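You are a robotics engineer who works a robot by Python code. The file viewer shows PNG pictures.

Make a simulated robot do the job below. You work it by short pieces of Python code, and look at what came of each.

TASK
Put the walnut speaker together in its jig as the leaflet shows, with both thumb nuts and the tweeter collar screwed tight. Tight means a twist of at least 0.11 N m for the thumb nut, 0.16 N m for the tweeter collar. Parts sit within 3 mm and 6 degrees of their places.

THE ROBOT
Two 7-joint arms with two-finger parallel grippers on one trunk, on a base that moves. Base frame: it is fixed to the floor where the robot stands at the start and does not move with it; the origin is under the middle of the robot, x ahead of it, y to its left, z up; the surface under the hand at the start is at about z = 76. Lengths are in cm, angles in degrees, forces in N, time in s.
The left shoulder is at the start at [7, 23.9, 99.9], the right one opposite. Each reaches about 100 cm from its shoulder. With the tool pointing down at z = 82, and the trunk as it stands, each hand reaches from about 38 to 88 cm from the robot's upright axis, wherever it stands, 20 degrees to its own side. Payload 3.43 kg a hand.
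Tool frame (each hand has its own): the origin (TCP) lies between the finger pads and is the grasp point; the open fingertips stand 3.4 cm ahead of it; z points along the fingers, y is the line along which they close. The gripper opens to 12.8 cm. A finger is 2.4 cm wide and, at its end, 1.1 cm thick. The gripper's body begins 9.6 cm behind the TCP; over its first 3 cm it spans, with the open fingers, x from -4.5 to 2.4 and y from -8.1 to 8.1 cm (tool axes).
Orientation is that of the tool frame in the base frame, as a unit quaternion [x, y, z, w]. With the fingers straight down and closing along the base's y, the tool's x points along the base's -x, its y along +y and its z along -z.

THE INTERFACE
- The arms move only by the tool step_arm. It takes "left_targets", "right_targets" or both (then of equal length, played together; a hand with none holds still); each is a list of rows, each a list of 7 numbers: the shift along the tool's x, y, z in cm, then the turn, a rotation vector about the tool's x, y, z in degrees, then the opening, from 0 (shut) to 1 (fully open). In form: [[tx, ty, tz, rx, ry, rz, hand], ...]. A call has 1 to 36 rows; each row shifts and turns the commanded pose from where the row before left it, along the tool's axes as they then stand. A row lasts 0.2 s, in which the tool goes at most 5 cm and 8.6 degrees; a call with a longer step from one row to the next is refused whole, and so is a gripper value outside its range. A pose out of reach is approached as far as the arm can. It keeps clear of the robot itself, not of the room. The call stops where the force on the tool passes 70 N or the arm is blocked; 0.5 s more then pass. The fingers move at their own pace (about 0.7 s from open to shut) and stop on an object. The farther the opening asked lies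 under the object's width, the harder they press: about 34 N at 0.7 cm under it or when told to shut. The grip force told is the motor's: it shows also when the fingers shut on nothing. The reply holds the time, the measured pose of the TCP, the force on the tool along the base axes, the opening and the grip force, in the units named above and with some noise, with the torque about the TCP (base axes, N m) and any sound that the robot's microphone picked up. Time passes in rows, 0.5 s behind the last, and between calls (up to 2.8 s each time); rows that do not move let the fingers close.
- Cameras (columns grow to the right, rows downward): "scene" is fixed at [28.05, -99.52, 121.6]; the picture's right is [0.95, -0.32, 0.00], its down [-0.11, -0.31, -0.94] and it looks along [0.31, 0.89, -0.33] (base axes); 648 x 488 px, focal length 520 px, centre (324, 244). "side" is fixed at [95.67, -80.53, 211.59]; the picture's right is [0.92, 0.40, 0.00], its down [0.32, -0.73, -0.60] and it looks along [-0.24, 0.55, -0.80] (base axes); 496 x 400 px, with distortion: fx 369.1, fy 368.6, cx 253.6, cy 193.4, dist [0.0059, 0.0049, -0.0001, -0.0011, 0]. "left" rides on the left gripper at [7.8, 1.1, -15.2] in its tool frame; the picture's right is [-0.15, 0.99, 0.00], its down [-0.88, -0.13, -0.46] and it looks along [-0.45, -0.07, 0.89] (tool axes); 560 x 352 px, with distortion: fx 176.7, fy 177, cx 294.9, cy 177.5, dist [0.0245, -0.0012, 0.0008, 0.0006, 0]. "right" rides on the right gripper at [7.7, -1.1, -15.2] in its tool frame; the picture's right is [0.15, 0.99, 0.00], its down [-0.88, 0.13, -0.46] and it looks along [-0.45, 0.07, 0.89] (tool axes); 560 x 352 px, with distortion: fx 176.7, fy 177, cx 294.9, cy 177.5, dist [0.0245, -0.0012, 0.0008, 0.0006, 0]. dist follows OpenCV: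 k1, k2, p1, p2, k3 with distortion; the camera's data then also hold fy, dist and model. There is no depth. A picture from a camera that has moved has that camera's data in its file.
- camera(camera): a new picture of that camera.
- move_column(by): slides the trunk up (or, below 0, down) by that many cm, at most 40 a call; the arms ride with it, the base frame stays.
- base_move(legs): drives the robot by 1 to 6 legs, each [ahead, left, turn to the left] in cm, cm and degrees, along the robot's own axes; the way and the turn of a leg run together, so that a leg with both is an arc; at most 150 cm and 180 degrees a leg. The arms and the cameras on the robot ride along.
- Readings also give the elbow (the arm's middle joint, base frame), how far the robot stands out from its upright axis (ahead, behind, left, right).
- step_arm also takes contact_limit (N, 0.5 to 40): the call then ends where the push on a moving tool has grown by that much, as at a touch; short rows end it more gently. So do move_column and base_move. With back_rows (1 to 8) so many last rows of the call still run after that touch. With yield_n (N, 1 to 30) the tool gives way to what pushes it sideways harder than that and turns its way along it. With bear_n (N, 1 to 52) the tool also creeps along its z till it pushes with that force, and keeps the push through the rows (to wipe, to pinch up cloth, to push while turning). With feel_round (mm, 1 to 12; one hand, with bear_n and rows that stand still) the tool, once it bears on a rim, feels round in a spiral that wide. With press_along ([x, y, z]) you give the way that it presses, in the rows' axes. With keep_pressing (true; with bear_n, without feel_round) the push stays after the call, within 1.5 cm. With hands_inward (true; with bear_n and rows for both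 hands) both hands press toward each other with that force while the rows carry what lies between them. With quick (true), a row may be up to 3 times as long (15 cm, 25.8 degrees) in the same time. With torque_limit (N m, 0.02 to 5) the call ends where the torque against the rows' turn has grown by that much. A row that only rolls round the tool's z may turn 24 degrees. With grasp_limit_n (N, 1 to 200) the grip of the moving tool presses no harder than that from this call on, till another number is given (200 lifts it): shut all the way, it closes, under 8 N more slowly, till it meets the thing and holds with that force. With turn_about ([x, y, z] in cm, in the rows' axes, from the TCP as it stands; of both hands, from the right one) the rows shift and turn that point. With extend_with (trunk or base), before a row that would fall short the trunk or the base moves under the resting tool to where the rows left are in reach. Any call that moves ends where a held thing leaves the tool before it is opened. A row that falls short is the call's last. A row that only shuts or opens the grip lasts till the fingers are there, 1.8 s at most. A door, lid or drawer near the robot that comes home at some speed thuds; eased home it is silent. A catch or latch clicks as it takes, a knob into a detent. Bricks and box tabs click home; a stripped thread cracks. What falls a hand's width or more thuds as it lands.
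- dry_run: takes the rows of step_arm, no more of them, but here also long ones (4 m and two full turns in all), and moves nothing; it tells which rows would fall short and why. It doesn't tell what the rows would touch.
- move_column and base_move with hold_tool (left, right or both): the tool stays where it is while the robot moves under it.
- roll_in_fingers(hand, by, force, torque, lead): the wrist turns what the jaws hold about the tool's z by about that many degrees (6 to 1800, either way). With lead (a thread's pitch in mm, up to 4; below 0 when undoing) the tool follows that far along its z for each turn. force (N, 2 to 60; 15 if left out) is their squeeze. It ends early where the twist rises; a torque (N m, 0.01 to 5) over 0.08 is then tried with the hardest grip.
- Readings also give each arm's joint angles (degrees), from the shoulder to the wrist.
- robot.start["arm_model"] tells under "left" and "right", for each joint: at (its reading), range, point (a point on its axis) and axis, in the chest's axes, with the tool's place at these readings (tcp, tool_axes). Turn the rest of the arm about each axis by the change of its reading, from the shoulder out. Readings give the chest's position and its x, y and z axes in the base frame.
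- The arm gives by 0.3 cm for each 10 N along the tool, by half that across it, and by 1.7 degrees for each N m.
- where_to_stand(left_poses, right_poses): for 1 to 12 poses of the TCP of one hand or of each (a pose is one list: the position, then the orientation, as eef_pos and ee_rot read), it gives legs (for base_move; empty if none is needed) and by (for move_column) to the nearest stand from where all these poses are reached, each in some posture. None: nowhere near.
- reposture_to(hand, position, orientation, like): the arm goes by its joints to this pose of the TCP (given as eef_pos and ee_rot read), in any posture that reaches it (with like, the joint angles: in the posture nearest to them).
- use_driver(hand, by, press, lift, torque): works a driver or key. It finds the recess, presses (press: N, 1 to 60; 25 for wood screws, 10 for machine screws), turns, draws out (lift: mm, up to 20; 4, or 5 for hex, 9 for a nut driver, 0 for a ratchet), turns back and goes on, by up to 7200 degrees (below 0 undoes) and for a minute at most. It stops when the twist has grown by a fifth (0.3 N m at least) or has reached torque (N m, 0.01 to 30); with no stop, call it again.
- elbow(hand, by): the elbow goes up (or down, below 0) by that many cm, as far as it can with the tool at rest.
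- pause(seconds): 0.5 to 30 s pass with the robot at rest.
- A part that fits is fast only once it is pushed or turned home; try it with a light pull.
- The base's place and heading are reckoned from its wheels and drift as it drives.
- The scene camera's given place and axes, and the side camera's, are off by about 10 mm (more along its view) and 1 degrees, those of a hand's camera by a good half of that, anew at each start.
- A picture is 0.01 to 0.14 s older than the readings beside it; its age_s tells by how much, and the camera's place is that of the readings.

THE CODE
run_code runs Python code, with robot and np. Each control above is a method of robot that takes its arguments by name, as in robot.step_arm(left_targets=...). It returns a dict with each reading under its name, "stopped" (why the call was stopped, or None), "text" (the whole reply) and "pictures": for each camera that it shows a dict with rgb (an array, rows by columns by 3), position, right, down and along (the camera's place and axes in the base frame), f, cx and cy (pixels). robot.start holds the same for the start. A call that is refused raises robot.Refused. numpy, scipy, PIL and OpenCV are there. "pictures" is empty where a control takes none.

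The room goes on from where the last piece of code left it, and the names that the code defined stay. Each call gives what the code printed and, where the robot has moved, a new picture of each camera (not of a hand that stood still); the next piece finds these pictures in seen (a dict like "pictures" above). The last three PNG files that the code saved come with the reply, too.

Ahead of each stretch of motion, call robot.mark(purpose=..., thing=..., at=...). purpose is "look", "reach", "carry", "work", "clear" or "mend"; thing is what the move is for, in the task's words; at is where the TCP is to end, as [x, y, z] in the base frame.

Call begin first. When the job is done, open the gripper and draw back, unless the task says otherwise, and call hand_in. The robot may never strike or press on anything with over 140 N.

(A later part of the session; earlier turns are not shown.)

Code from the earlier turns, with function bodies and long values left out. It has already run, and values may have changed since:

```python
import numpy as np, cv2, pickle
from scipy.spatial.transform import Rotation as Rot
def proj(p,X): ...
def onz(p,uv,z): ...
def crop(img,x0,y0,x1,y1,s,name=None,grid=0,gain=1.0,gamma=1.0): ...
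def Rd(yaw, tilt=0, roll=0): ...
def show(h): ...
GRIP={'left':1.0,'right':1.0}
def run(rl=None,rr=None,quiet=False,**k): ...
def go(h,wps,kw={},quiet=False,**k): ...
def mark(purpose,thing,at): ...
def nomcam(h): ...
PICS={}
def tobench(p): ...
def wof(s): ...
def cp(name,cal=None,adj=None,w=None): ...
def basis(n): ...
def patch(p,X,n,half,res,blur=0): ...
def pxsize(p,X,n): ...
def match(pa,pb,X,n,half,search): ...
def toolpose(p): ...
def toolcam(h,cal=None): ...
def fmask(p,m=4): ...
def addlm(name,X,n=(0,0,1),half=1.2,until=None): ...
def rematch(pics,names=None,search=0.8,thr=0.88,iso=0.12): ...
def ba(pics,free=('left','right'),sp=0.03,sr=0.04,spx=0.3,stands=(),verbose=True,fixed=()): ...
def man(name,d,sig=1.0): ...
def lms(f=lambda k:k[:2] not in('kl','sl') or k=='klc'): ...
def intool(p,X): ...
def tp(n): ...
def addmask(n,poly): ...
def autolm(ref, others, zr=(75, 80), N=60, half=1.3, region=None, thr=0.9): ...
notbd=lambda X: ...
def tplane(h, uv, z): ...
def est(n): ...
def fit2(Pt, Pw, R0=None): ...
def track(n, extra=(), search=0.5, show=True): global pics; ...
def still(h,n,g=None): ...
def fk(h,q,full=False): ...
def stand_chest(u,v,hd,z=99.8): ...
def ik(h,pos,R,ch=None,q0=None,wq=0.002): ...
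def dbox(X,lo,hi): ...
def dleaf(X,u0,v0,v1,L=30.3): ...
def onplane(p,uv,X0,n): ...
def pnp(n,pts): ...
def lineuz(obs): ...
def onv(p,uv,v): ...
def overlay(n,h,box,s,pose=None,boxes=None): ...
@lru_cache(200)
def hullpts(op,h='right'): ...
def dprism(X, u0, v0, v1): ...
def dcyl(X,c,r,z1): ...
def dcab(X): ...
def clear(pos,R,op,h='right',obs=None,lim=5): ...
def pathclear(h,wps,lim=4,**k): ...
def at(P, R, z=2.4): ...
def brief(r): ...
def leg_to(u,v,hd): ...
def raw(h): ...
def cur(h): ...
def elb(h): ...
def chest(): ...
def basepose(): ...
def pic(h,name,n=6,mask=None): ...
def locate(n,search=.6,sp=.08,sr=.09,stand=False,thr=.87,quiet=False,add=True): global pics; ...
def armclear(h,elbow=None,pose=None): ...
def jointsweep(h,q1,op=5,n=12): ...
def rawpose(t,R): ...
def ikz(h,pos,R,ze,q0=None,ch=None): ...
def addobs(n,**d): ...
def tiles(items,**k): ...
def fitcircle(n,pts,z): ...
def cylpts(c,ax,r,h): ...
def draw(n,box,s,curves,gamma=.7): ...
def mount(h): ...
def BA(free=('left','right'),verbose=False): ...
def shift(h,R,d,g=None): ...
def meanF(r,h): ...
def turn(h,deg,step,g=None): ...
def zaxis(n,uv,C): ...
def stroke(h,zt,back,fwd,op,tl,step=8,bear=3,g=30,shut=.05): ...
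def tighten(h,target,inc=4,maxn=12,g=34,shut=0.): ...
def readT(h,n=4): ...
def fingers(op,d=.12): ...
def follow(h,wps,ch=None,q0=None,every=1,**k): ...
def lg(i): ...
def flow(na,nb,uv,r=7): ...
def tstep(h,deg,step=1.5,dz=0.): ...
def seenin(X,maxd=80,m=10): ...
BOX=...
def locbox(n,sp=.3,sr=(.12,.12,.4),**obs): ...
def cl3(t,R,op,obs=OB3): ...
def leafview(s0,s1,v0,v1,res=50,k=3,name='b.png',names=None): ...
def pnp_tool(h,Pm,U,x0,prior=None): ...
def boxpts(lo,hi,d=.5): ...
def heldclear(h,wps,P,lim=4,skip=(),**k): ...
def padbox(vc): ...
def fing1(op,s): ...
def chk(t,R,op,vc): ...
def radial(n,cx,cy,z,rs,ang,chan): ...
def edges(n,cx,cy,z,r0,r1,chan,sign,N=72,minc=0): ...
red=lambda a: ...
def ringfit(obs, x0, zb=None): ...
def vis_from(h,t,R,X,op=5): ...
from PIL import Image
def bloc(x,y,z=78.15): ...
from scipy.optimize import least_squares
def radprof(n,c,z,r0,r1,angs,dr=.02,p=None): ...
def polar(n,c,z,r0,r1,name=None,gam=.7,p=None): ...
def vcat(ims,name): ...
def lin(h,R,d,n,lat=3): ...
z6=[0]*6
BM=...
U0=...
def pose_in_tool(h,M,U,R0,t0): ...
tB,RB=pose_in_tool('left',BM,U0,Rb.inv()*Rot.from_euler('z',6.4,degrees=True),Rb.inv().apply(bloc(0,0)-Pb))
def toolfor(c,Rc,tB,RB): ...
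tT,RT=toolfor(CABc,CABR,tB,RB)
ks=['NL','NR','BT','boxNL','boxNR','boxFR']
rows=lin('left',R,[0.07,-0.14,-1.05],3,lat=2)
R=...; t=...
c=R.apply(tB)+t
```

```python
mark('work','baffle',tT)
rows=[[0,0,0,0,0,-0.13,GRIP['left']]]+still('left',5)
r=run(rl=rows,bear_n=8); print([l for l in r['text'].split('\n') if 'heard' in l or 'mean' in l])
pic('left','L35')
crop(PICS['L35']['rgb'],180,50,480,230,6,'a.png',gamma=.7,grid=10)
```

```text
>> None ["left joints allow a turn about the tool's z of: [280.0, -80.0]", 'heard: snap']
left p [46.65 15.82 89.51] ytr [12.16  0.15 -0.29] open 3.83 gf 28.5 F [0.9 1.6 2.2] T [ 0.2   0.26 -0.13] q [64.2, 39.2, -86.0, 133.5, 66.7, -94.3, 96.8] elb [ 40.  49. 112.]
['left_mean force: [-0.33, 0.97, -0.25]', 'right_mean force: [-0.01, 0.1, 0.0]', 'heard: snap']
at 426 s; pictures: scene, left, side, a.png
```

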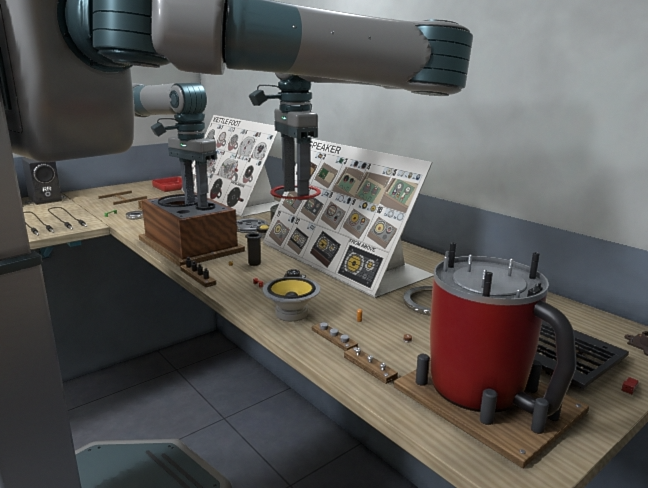

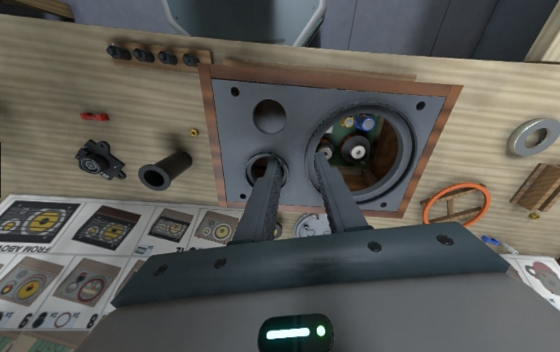

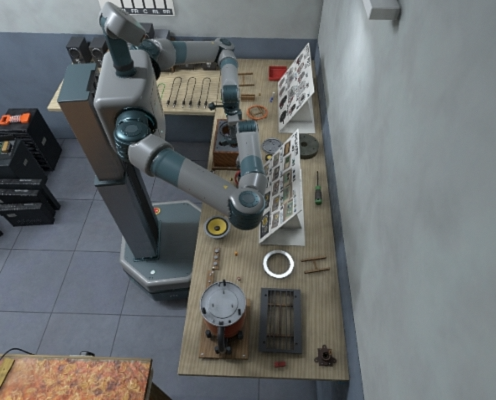

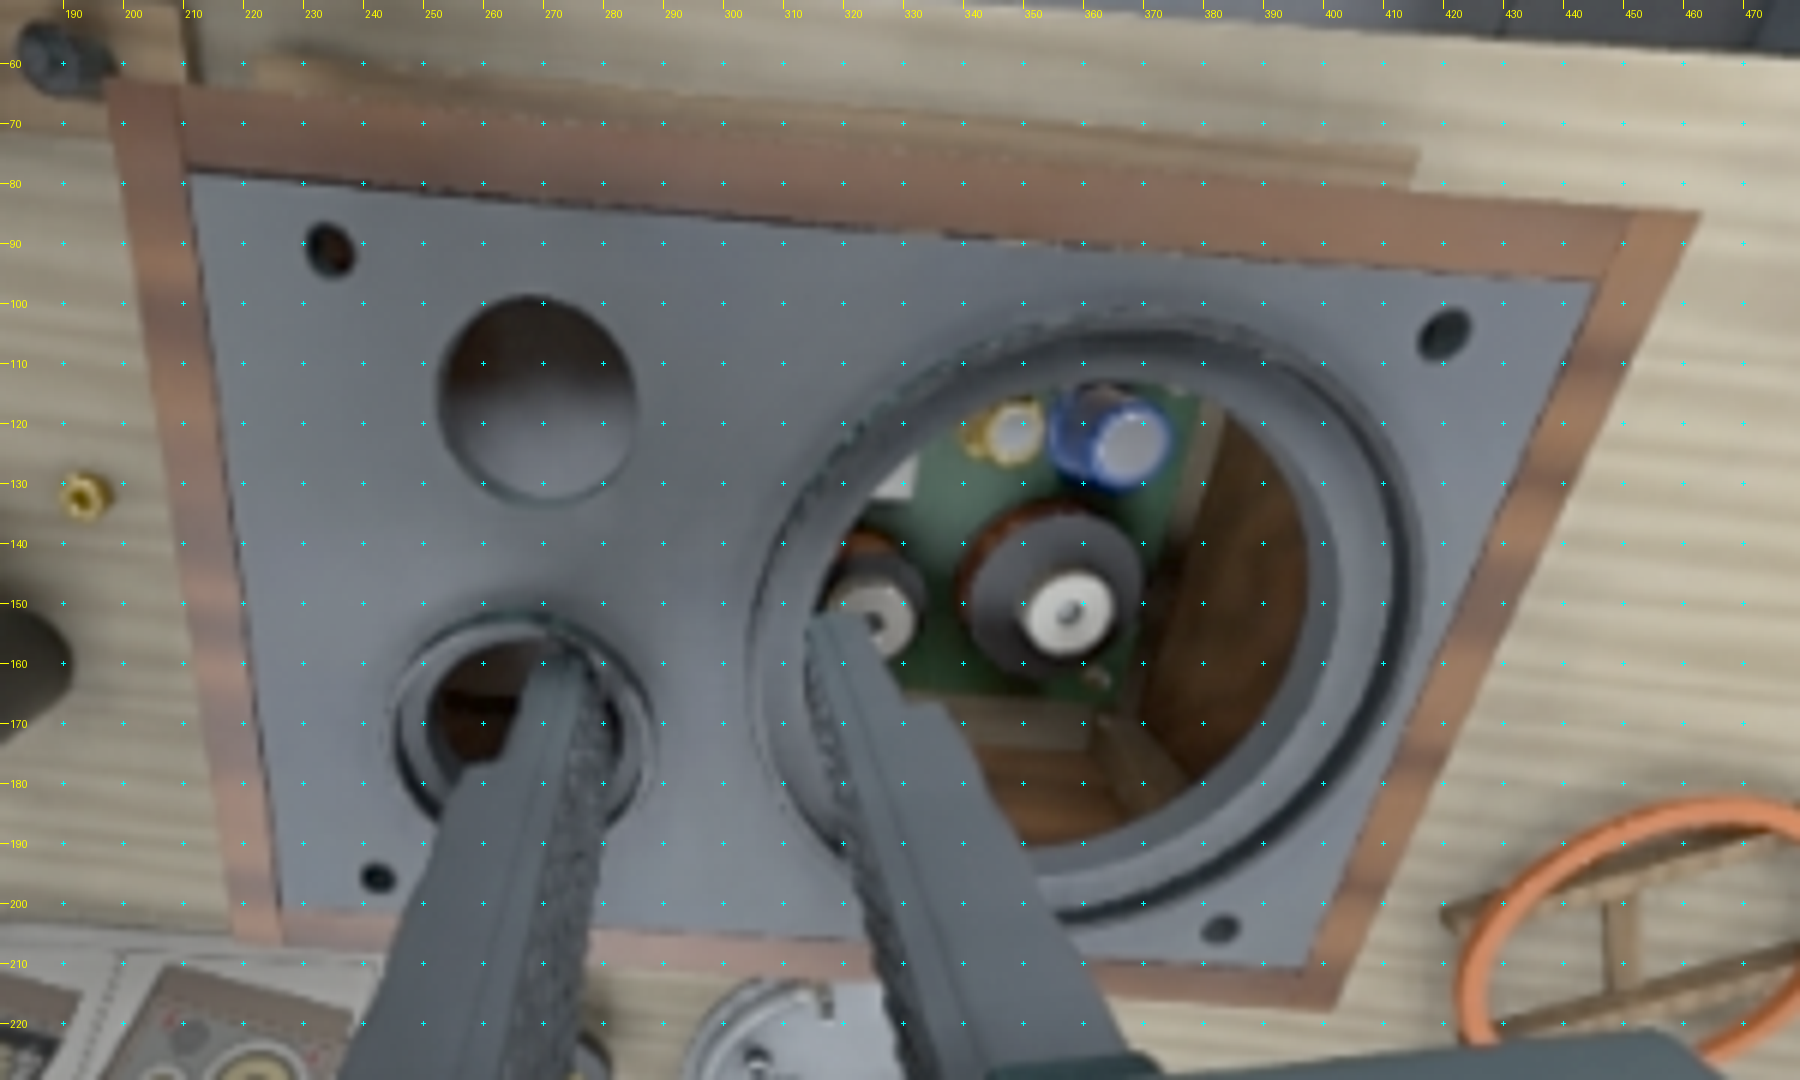

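```python
def views(X,n=8,maxd=60,half=4.0,name='a.png',px=300,names=None,per=6,gamma=.7):
    X=np.array(X,float); v=names or [n_ for d,n_ in seenin(X,maxd)][:n]; ims=[]
    from PIL import ImageDraw
    for n_ in v:
        p=cp(n_); d=np.linalg.norm(X-p['position']); a=(X-p['position'])/d
        ex=np.cross(a,[0,0,1.]); ex/=np.linalg.norm(ex); ey=np.cross(a,ex)
        g=np.linspace(-half,half,px); G=X+g[None,:,None]*ex+g[:,None,None]*ey
        uv=np.nan_to_num(proj(p,G),nan=-99).astype(np.float32)
        im=cv2.remap(p['rgb'].astype(np.float32),uv[...,0],uv[...,1],cv2.INTER_CUBIC)
        im=Image.fromarray((np.clip(im/255,0,1)**gamma*255).astype(np.uint8)); dr=ImageDraw.Draw(im)
        dr.text((3,3),'%s d%.0f el%.0f az%.0f'%(n_,d,np.degrees(np.arcsin(-a[2])),np.degrees(np.arctan2(a[1],a[0]))),fill=(255,255,0))
        for k in range(-int(half),int(half)+1):
            x_=px/2+k*px/2/half; dr.line([(x_,px-6),(x_,px)],fill=(0,255,255)); dr.line([(0,x_),(6,x_)],fill=(0,255,255))
        dr.ellipse([px/2-1.5,px/2-1.5,px/2+1.5,px/2+1.5],outline=(255,0,255)); ims.append(im)
    W=per*px; o=Image.new('RGB',(min(len(ims),per)*px,px*((len(ims)+per-1)//per)))
    for i,im in enumerate(ims): o.paste(im,((i%per)*px,(i//per)*px))
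    o.save(name)
views((64,11,77),n=18,name='a.png'); views((51.2,-3.3,80),n=18,half=6,name='b.png'); views((41.6,-30,79.5),n=12,half=7,name='c.png')
```

```text
at 426 s; pictures: a.png, b.png, c.png
```

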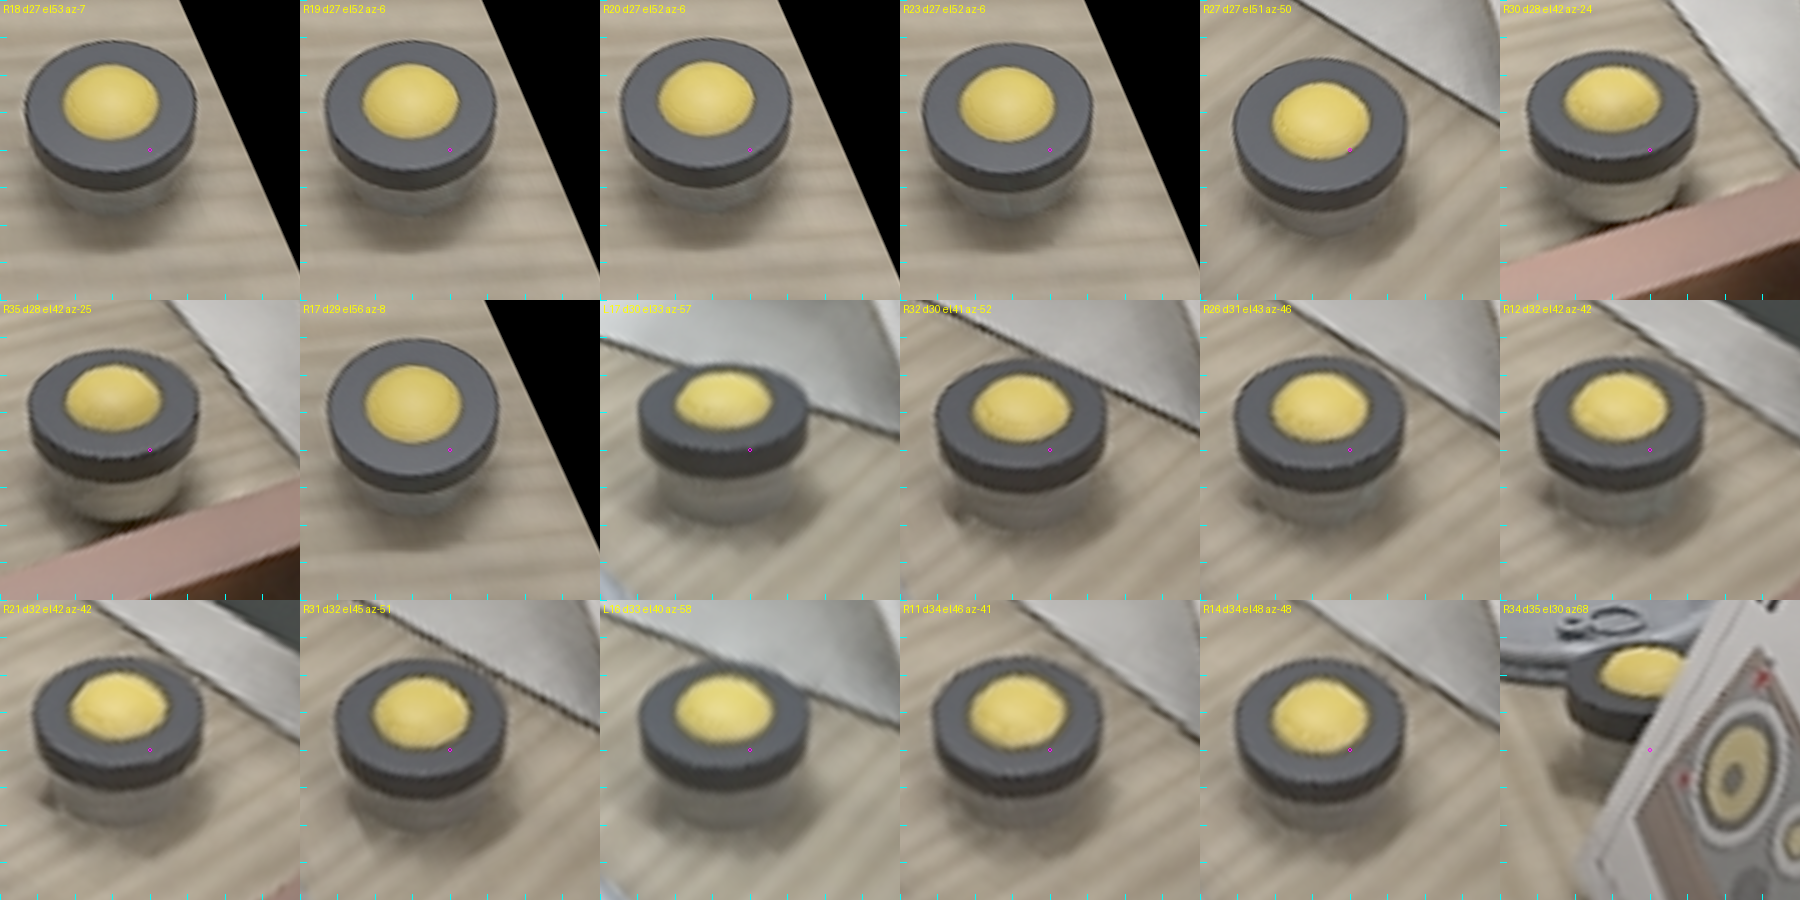

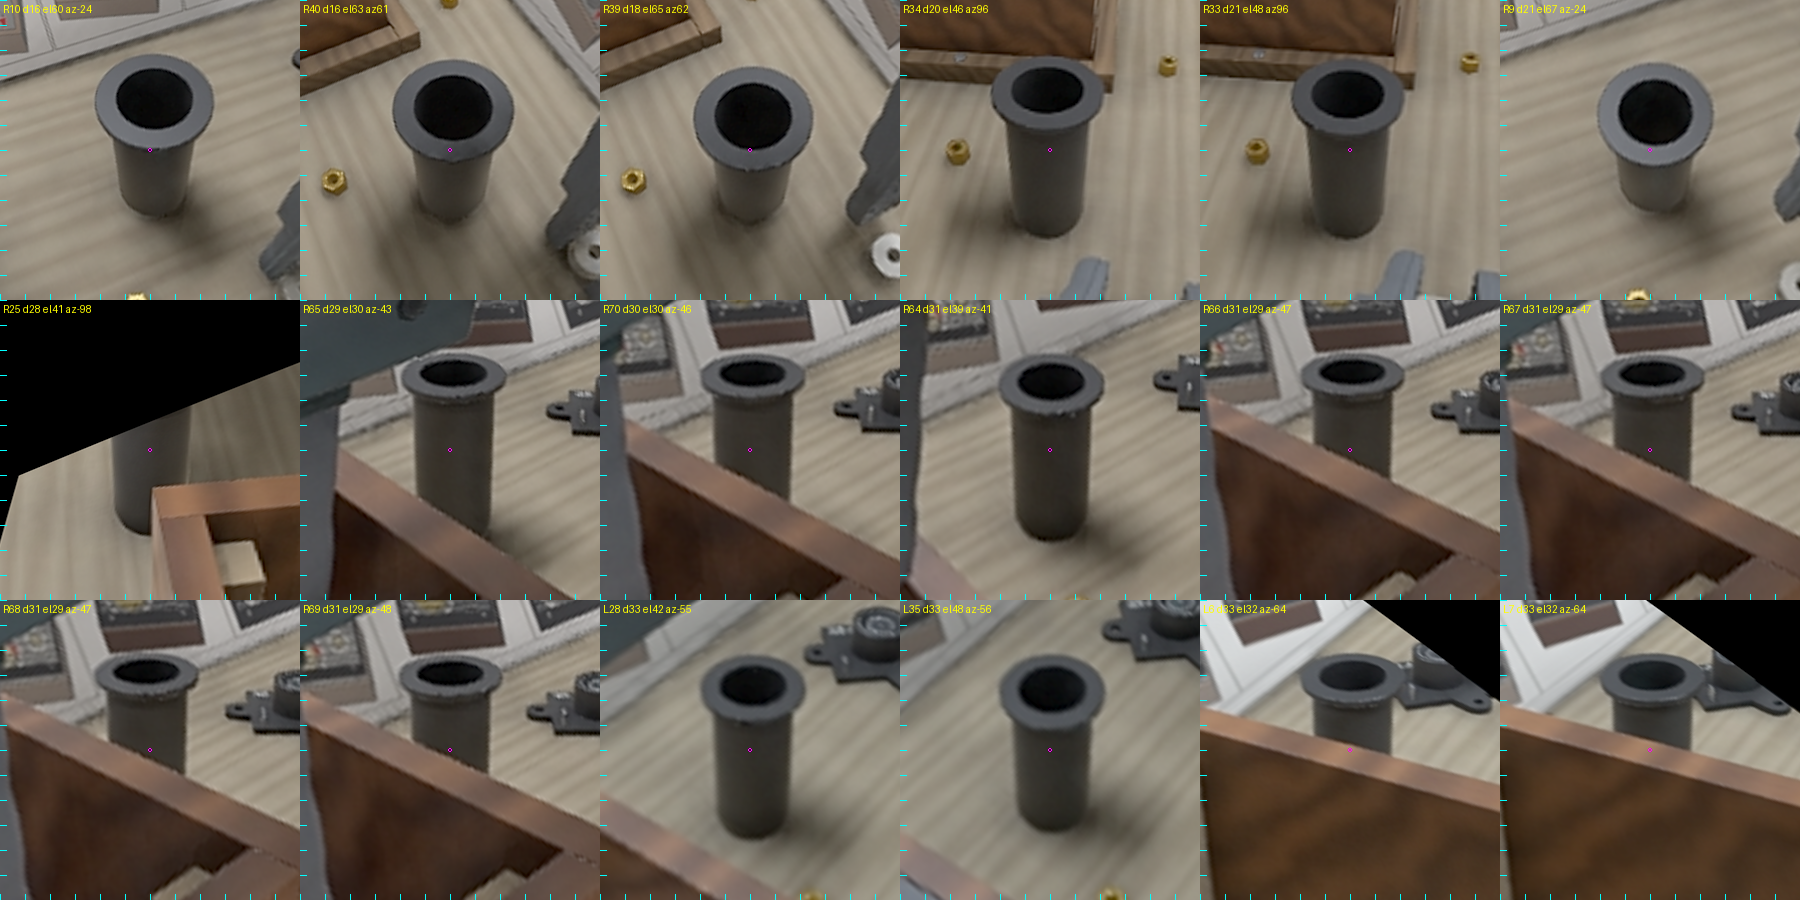

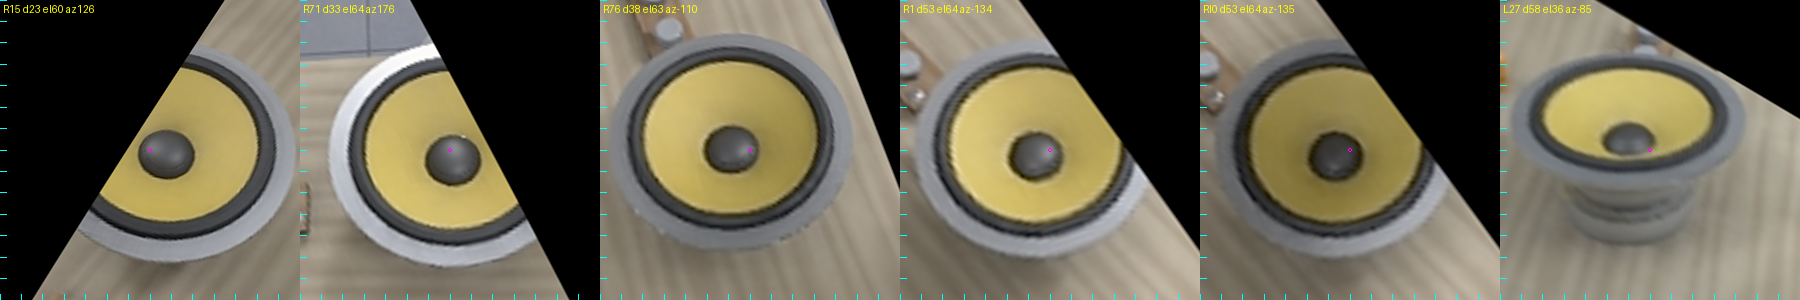

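```python
def cedges(n,x,w,sect=None,chan=None,sign=0,minc=6,N=72,p=None):
    # edge pixels near circle x=(cx,cy,z,r); sect: (centre angle rel. to view azimuth, half width) list
    p=p or cp(n); az=np.degrees(np.arctan2(x[1]-p['position'][1],x[0]-p['position'][0]))
    angs=np.arange(0,360,360/N)
    if sect: angs=np.array([a for a in angs if any(abs((a-az-c+180)%360-180)<=hw for c,hw in sect)])
    rr,V=radprof(n,x[:2],x[2],x[3]-w,x[3]+w,angs,dr=.02,p=p); from scipy.ndimage import gaussian_filter1d
    if chan is None: G=np.linalg.norm(gaussian_filter1d(V,3,axis=1,order=1),axis=2)/np.sqrt(3)
    else: G=gaussian_filter1d(V@np.array(chan,float),3,axis=1,order=1)*sign
    out=[]; H,W=p['rgb'].shape[:2]
    for a,g in zip(np.radians(angs),G):
        i=g.argmax()
        if i<3 or i>len(g)-4 or g[i]*10<minc: continue
        uv=proj(p,np.array([x[0]+rr[i]*np.cos(a),x[1]+rr[i]*np.sin(a),x[2]]))
        if not np.isfinite(uv).all() or not(2<uv[0]<W-3 and 2<uv[1]<H-3): continue
        if 'mask' in p and p['mask'][int(uv[1]),int(uv[0])]: continue
        out.append(uv)
    return np.array(out).reshape(-1,2)
def circfit(names,x0,w=.4,fix=(),quiet=False,**k):
    x=np.array(x0,float); free=[i for i in range(4) if i not in fix]
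    for it in range(3):
        E={n:cedges(n,x,w if it<2 else min(w,.25),**k) for n in names}
        def f(y):
            z=x.copy(); z[free]=y
            return np.concatenate([np.linalg.norm(np.array([onz(cp(n),uv,z[2]) for uv in e])[:,:2]-z[:2],axis=1)-z[3] for n,e in E.items() if len(e)])
        s=least_squares(f,x[free],loss='soft_l1',f_scale=.04); x[free]=s.x
    if not quiet: print(x.round(3),'n',len(s.fun),'med',np.median(abs(s.fun)).round(3))
    return x
print('tweeter top'); TW=circfit(['R18','R27','R30','R17','L17','R32','R26','L16','R14'],(64.3,12.0,78.4,2.25),w=.5,sect=[(0,80)])
print('tweeter dome'); circfit(['R18','R27','R30','R17','L17','R32','R26','L16','R14'],(TW[0],TW[1],78.4,1.25),w=.4,sect=[(180,90)],chan=(1,1,-2),sign=-1)
print('port inner'); PT=circfit(['R10','R40','R39','R34','R33','R9','R64','R65','L28','L35','R76'],(51.2,-3.35,83.2,1.3),w=.4,chan=(.33,.33,.33),sign=1)
print('port outer'); circfit(['R10','R40','R39','R34','R9','R64','L28','L35','R76'],(PT[0],PT[1],PT[2],2.0),w=.3,sect=[(0,90)])
print('woofer cone'); WF=circfit(['R15','R71','R76','L27','R1'],(42.3,-30,81.3,3.9),w=.8,chan=(1,1,-2),sign=-1)
print('woofer outer'); circfit(['R15','R71','R76','L27','R1'],(WF[0],WF[1],WF[2],5.4),w=.4,chan=(-1,0,1),sign=-1,minc=3)
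```

```text
tweeter top
[64.197 11.928 78.818  2.217] n 288 med 0.033
tweeter dome
[64.205 11.919 78.827  1.156] n 324 med 0.021
port inner
[51.2   -3.473 83.24   1.279] n 732 med 0.048
port outer
[51.198 -3.451 83.217  2.   ] n 315 med 0.032
woofer cone
[ 42.517 -30.002  81.589   3.808] n 285 med 0.03
woofer outer
[ 42.502 -29.987  81.518   5.422] n 266 med 0.048
at 426 s; pictures: none, as the robot has not moved
```

```python
Ptw=np.array([64.2,11.92,78.82-0.6+3.4])
for y in (0,-20,-40,-60,-75,-90,20,45):
    print(y,clear(Ptw,Rd(y),5.8,h='left'))
t,R=cur('left')
Rtw=Rd(-60)
wl=[(t+[0,0,4.5],R,None),(np.array([55,14,95.]),Rd(-25),5.8/12.8),(Ptw+[0,0.5,9],Rtw,None),(Ptw+[0,0,3],Rtw,None)]
print(pathclear('left',wl,rad=3)); follow('left',wl,rad=3,every=3)
views((65,21,77),n=6,half=7,name='a.png'); views((43.8,52,77),n=12,half=4.5,name='b.png',maxd=70)
```

```text
0 {'table': (2.3, 'finger'), 'leafS': (0.4, 'finger')}
-20 {'table': (2.3, 'finger'), 'leafS': (0.3, 'finger')}
-40 {'table': (2.3, 'finger'), 'leafS': (0.9, 'finger')}
-60 {'table': (2.3, 'finger'), 'leafS': (2.0, 'bump')}
-75 {'table': (2.3, 'finger'), 'leafS': (1.5, 'bump')}
-90 {'table': (2.3, 'finger'), 'leafS': (0.6, 'bump')}
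20 {'table': (2.3, 'finger'), 'leafS': (-0.2, 'body')}
45 {'table': (2.3, 'finger'), 'leafS': (-0.2, 'body')}
{'cab': (3.3, 'finger', [47.0, 16.0, 90.0]), 'leafS': (2.4, 'finger', [64.0, 12.0, 85.0])}
0 [47. 16. 91.] [ 65.  39. -85. 134.  68. -95.  97.] e0.0 [ 40.  49. 113.] {}
3 [50. 15. 94.] [ 71.  37. -84. 129.  75. -95.  79.] e0.0 [ 43.  48. 116.] {}
6 [55. 14. 95.] [ 74.  34. -85. 121.  76. -93.  52.] e0.0 [ 45.  46. 117.] {}
9 [61. 13. 92.] [ 75.  30. -87. 109.  76. -89.  24.] e0.0 [ 47.  44. 117.] {}
12 [64. 12. 86.] [ 71.  26. -91.  98.  72. -84.   5.] e0.0 [ 47.  41. 114.] {}
13 [64. 12. 85.] [ 70.  25. -91.  97.  71. -83.   5.] e0.0 [ 47.  41. 114.] {}
at 426 s; pictures: a.png, b.png
```

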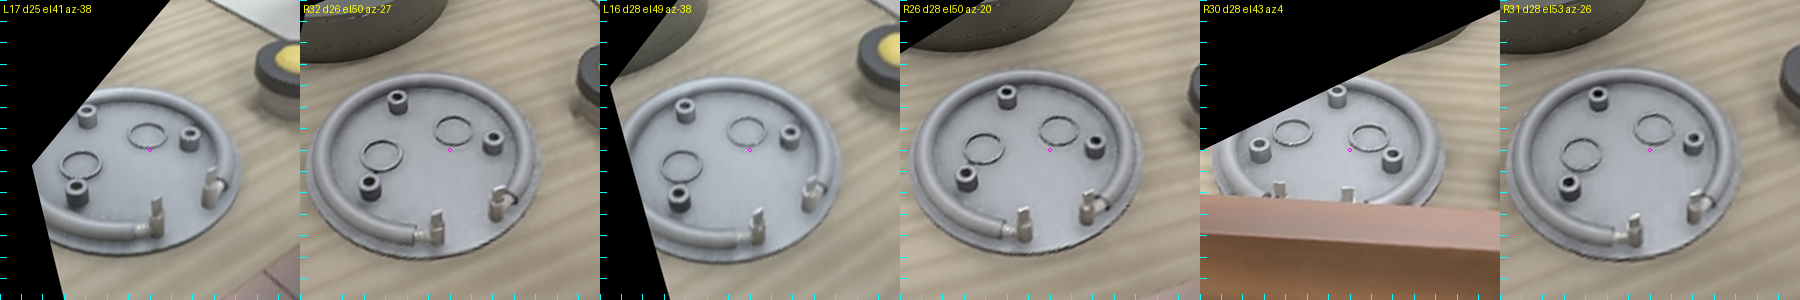

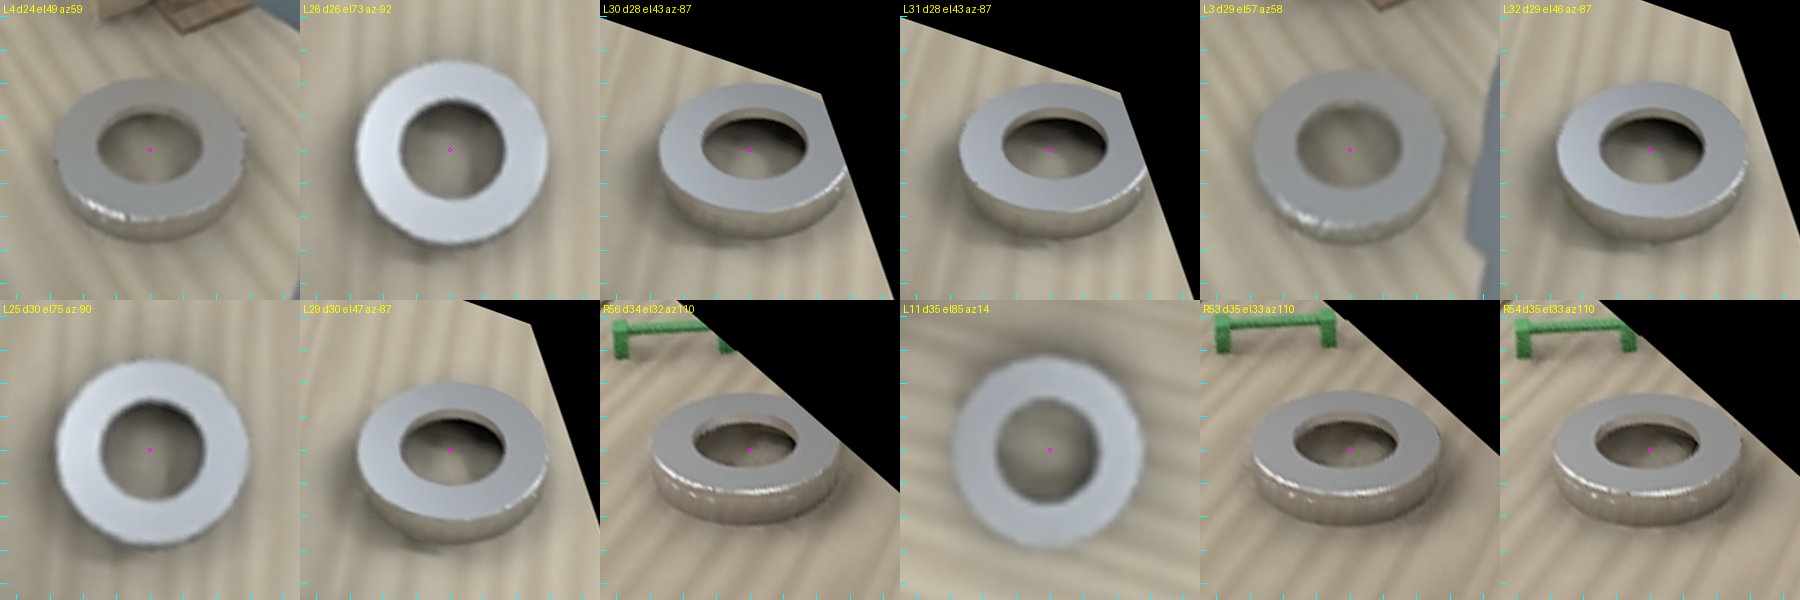

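```python
t,R=cur('left'); mark('clear','baffle',t+[0,0,4.5])
r=run(rl=[[0,0,0,0,0,0,5.2/12.8],[0,0,-1.2,0,0,0,5.2/12.8],[0,0,-1.8,0,0,0,5.2/12.8]])
pic('left','L36')
t,R=cur('left'); mark('reach','tweeter',Ptw)
wl=[(t+[0.5,0,2],R,None),(np.array([55,14,95.]),Rd(-25),5.8/12.8),(Ptw+[0,0.5,9],Rtw,None),(Ptw+[0,0,2.6],Rtw,None)]
r=go('left',wl,rad=3)
pic('left','L37'); locate('L37',sp=.12)
x_=circfit(['L37'],(64.2,11.92,78.82,1.16),w=.4,fix=(2,),sect=[(180,110)],chan=(1,1,-2),sign=-1)
crop(PICS['L37']['rgb'],230,110,360,210,9,'a.png',gamma=.7,grid=10)
```

```text
>> None ["left joints allow a turn about the tool's z of: [280.0, -80.0]"]
left p [46.3  15.66 92.67] ytr [12.16  0.15 -0.29] open 5.23 gf 0.1 F [-0.   0.2 -1. ] T [ 0.01 -0.01  0.01] q [66.8, 38.9, -83.8, 135.5, 70.9, -96.4, 98.6] elb [ 41.  49. 114.]
>> None ["left joints allow a turn about the tool's z of: [180.0, -190.0]"]
left p [64.54 11.89 83.99] ytr [-60.09   0.04  -0.11] open 5.73 gf 0.1 F [-0.  -0.3 -0.3] T [0.01 0.01 0.02] q [69.5, 25.1, -90.7, 96.6, 70.2, -82.9, 4.6] elb [ 47.  40. 113.]
L37 few matches 2
L37 2 pts, med px -1.00 adj None tool [64.462 11.819 83.999] [-60.079   0.134  -0.021] 
[64.234 11.913 78.82   1.19 ] n 44 med 0.01
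at 431 s; pictures: scene, left, side, a.png
```

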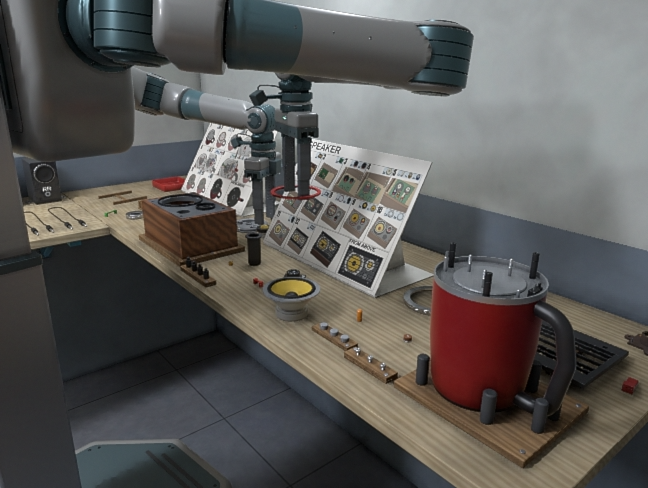

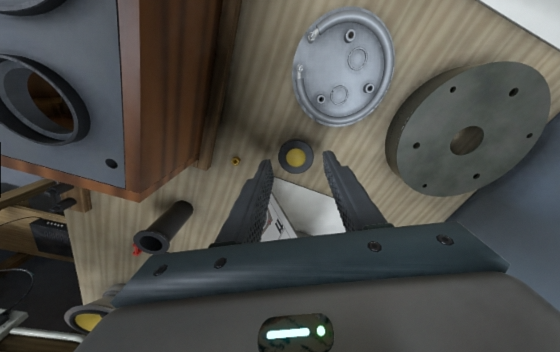

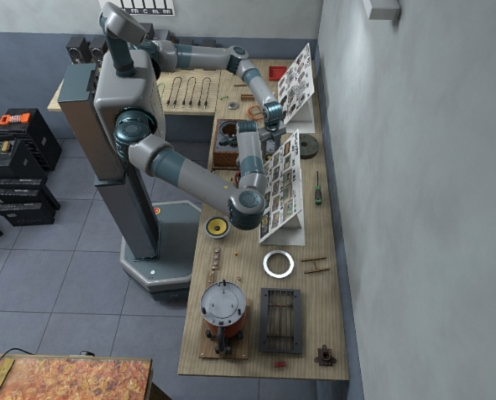

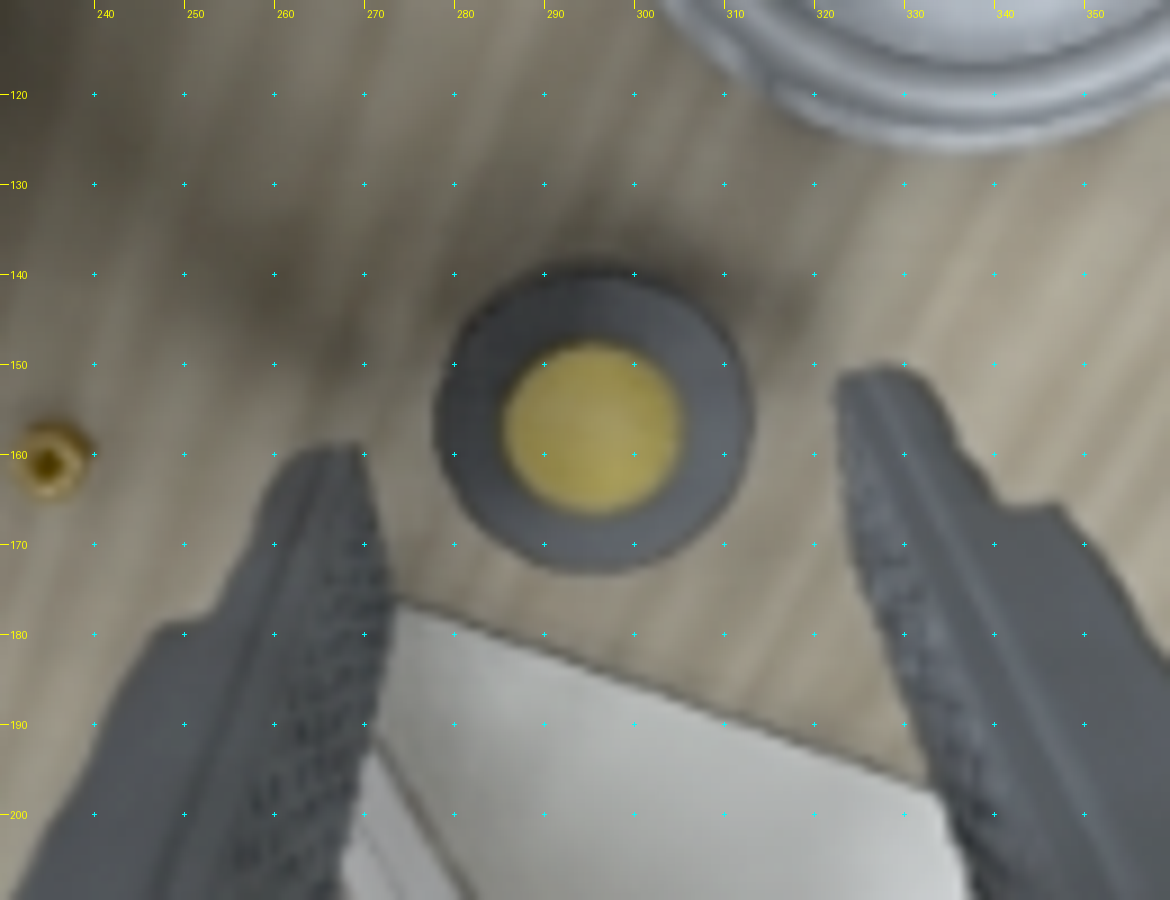

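```python
t,R=est('L37'); d=np.array([64.23,11.91,81.65])-t; R=cur('left')[1]
r=run(rl=lin('left',R,d,4,lat=2),contact_limit=5,quiet=True); show('left')
pic('left','L38'); x_=circfit(['L38'],(64.2,11.92,78.82,1.16),w=.4,fix=(2,),sect=[(180,110)],chan=(1,1,-2),sign=-1)
x2=circfit(['L38'],(64.2,11.92,78.82,2.2),w=.3,fix=(2,),sect=[(0,110)])
t,R=est('L38'); print(t,R.inv().apply(x_[:3]-t),R.inv().apply(x2[:3]-t))
```

```text
left p [64.13 12.04 81.58] ytr [-60.09   0.15  -0.07] open 5.73 gf 0.1 F [ 0.3  1.  -0.9] T [0.05 0.   0.02] q [68.4, 25.0, -92.4, 95.4, 68.9, -80.5, 4.3] elb [ 47.  40. 112.]
[64.171 11.888 78.82   1.183] n 44 med 0.009
[64.183 11.899 78.82   2.197] n 32 med 0.01
[64.165 11.957 81.718] [-0.054 -0.026  2.898] [-0.049 -0.01   2.898]
at 432 s; pictures: scene, left, side
```

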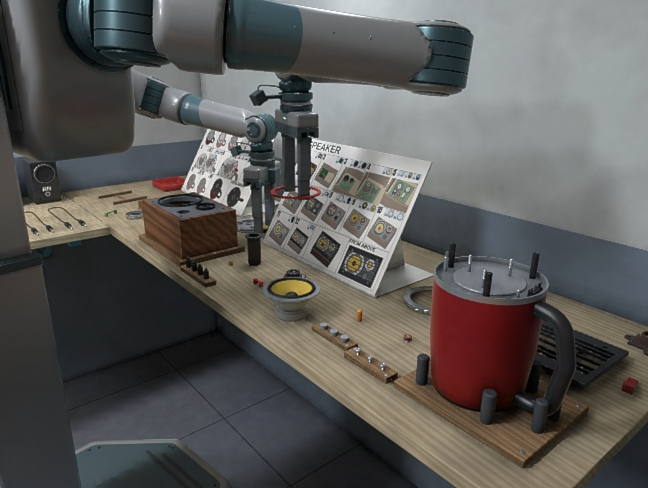

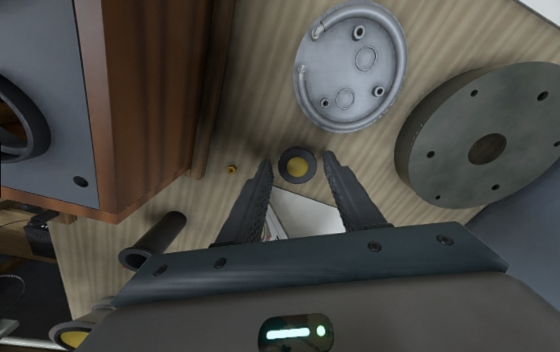

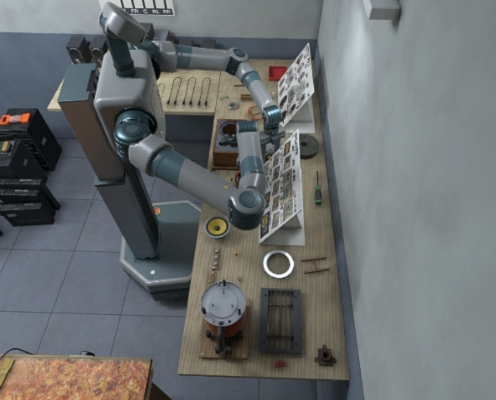

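```python
r=run(rl=[[0,0,0.12,0,0,0,GRIP['left']],z6+[3.5/12.8],z6+[3.5/12.8]],grasp_limit_n=24)
pic('left','L39')
def circ_tool(n,h,x0,**k):
    # circle fit in the tool frame (x,y,z_tool,r), flat to the tool
    p=dict(toolcam(h)); p['rgb']=PICS[n]['rgb']; 
    if 'mask' in PICS[n]: p['mask']=PICS[n]['mask']
    x=np.array(x0,float); w=k.pop('w',.4); fix=k.pop('fix',(2,)); free=[i for i in range(4) if i not in fix]
    for it in range(3):
        e=cedges(n,x,w if it<2 else min(w,.25),p=p,**k)
        def f(y):
            z=x.copy(); z[free]=y; return np.linalg.norm(np.array([onz(p,uv,z[2]) for uv in e])[:,:2]-z[:2],axis=1)-z[3]
        s=least_squares(f,x[free],loss='soft_l1',f_scale=.04); x[free]=s.x
    print(n,'tool circle',x.round(3),'n',len(e),'med',np.median(abs(s.fun)).round(3)); return x
circ_tool('L39','left',(0,0,2.75,1.18),sect=[(180,110)],chan=(1,1,-2),sign=-1)
```

```text
>> None ["left joints allow a turn about the tool's z of: [180.0, -190.0]"]
left p [64.12 12.04 81.51] ytr [-60.23  -0.07  -0.15] open 4.26 gf 20.1 F [0.8 0.6 0.1] T [-0.05  0.02  0.01] q [68.2, 25.0, -92.4, 95.0, 69.0, -80.4, 4.1] elb [ 47.  40. 112.]
L39 tool circle [-0.134  0.003  2.75   1.184] n 44 med 0.01
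at 434 s; pictures: scene, left, side
```

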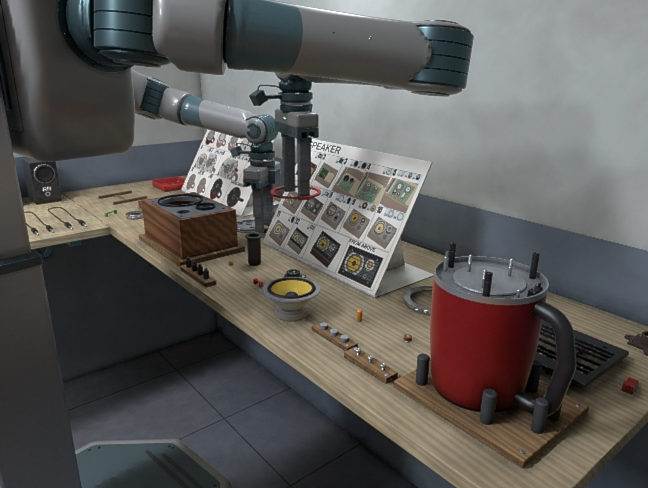

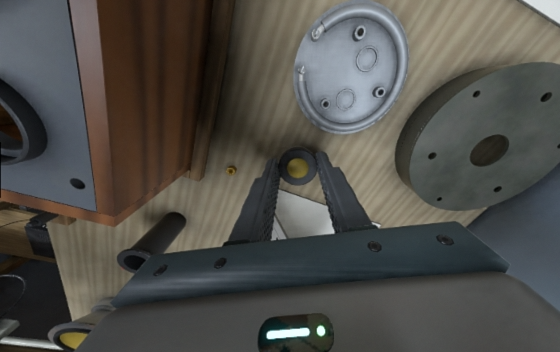

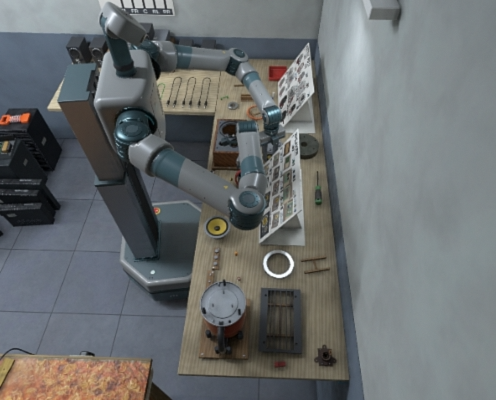

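```python
CABc=np.array([45.125,18.035,87.1]); CABR=Rot.from_euler('z',-0.39,degrees=True)
def cab(x,y,z=0.): return CABc+CABR.apply([x,y,z])
for k in ['hNR','hNL','hFL','hFR']: BOX[k]=cab(*BM[k])
locate('L36',sp=.12)
ks=['hNR','hNL','hFL','hFR','boxNL','boxNR','boxFR','boxFL','NL','NR']
tiles([('L36',proj(cp('L36'),BOX[k])) for k in ks],s=14,r=9,per=5,name='a.png')
G_=circ_tool('R76','right',(0,0,2.5,5.42),chan=(1,-.5,-.5),sign=-1,w=.4)
G2=circ_tool('R76','right',(0,0,2.5,4.67),chan=(1,-.5,-.5),sign=1,w=.4,sect=[(180,100)])
print(est('R74'))
```

```text
L36 66 pts, med px 0.40 adj [ 0.108 -0.028  0.028  0.    -0.05   0.077] tool [46.513 15.565 92.521] [12.133  0.263 -0.336] 
R76 tool circle [0.101 0.013 2.5   5.415] n 46 med 0.011
R76 tool circle [0.052 0.007 2.5   4.703] n 25 med 0.009
(array([ 82.754, -43.813,  79.96 ]), Rotation.from_matrix(array([[-0.175,  0.985, -0.006],
                            [ 0.985,  0.175, -0.002],
                            [-0.001, -0.006, -1.   ]])))
at 434 s; pictures: a.png
```

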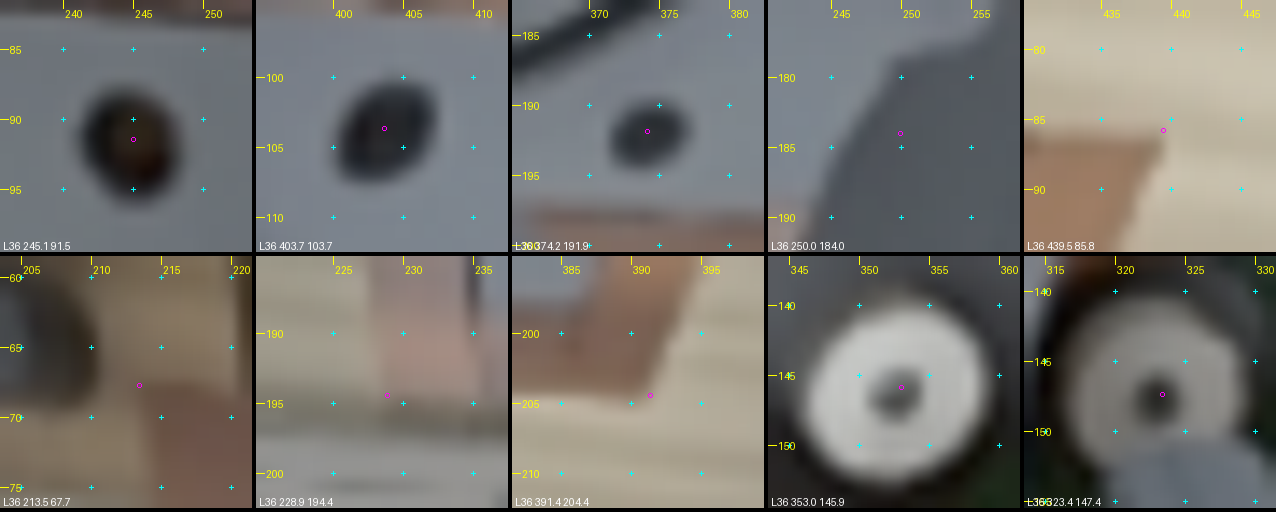

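```python
t,R=locbox('L36',sp=.2,hNR=(244.9,92.0),hNL=(403.7,104.0),hFL=(374.3,192.1),boxNL=(439.7,86.6),boxNR=(213.3,67.5),boxFR=(228.7,194.8),boxFL=(391.1,204.4),NL=(352.6,146.3),NR=(323.0,147.7))
WH=cab(0,3.95); TH_=cab(2.21,-5.57); PH=cab(-3.61,-5.40)
circfit(['L36'],(*PH,1.6),w=.3,fix=(2,)); circfit(['L36'],(*WH,4.6),w=.25,fix=(2,),sect=[(180,100)])
locate('L37',sp=.15,search=1.0)
crop(PICS['L37']['rgb'],0,0,150,210,7,'a.png',gamma=.6,grid=10)
crop(PICS['L36']['rgb'],230,90,420,205,9,'b.png',gamma=.6,grid=10)
```

```text
L36 adj [ 0.09 -0.05 -0.01  0.06 -0.05  0.16] res {'hNR': [0.1, -0.3], 'hNL': [-0.0, 0.1], 'hFL': [-0.2, 0.2], 'boxNL': [-0.2, -0.3], 'boxNR': [-0.0, 0.3], 'boxFR': [-0.1, -0.1], 'boxFL': [0.1, 0.4], 'NL': [0.3, -0.1], 'NR': [0.3, -0.0]} tool [46.49  15.571 92.481] [12.216  0.273 -0.277]
[41.485 12.657 87.1    1.59 ] n 72 med 0.032
[45.148 22.011 87.1    4.596] n 32 med 0.029
L37 few matches 2
L37 2 pts, med px -1.00 adj None tool [64.462 11.819 83.999] [-60.079   0.134  -0.021]
at 434 s; pictures: a.png, b.png
```

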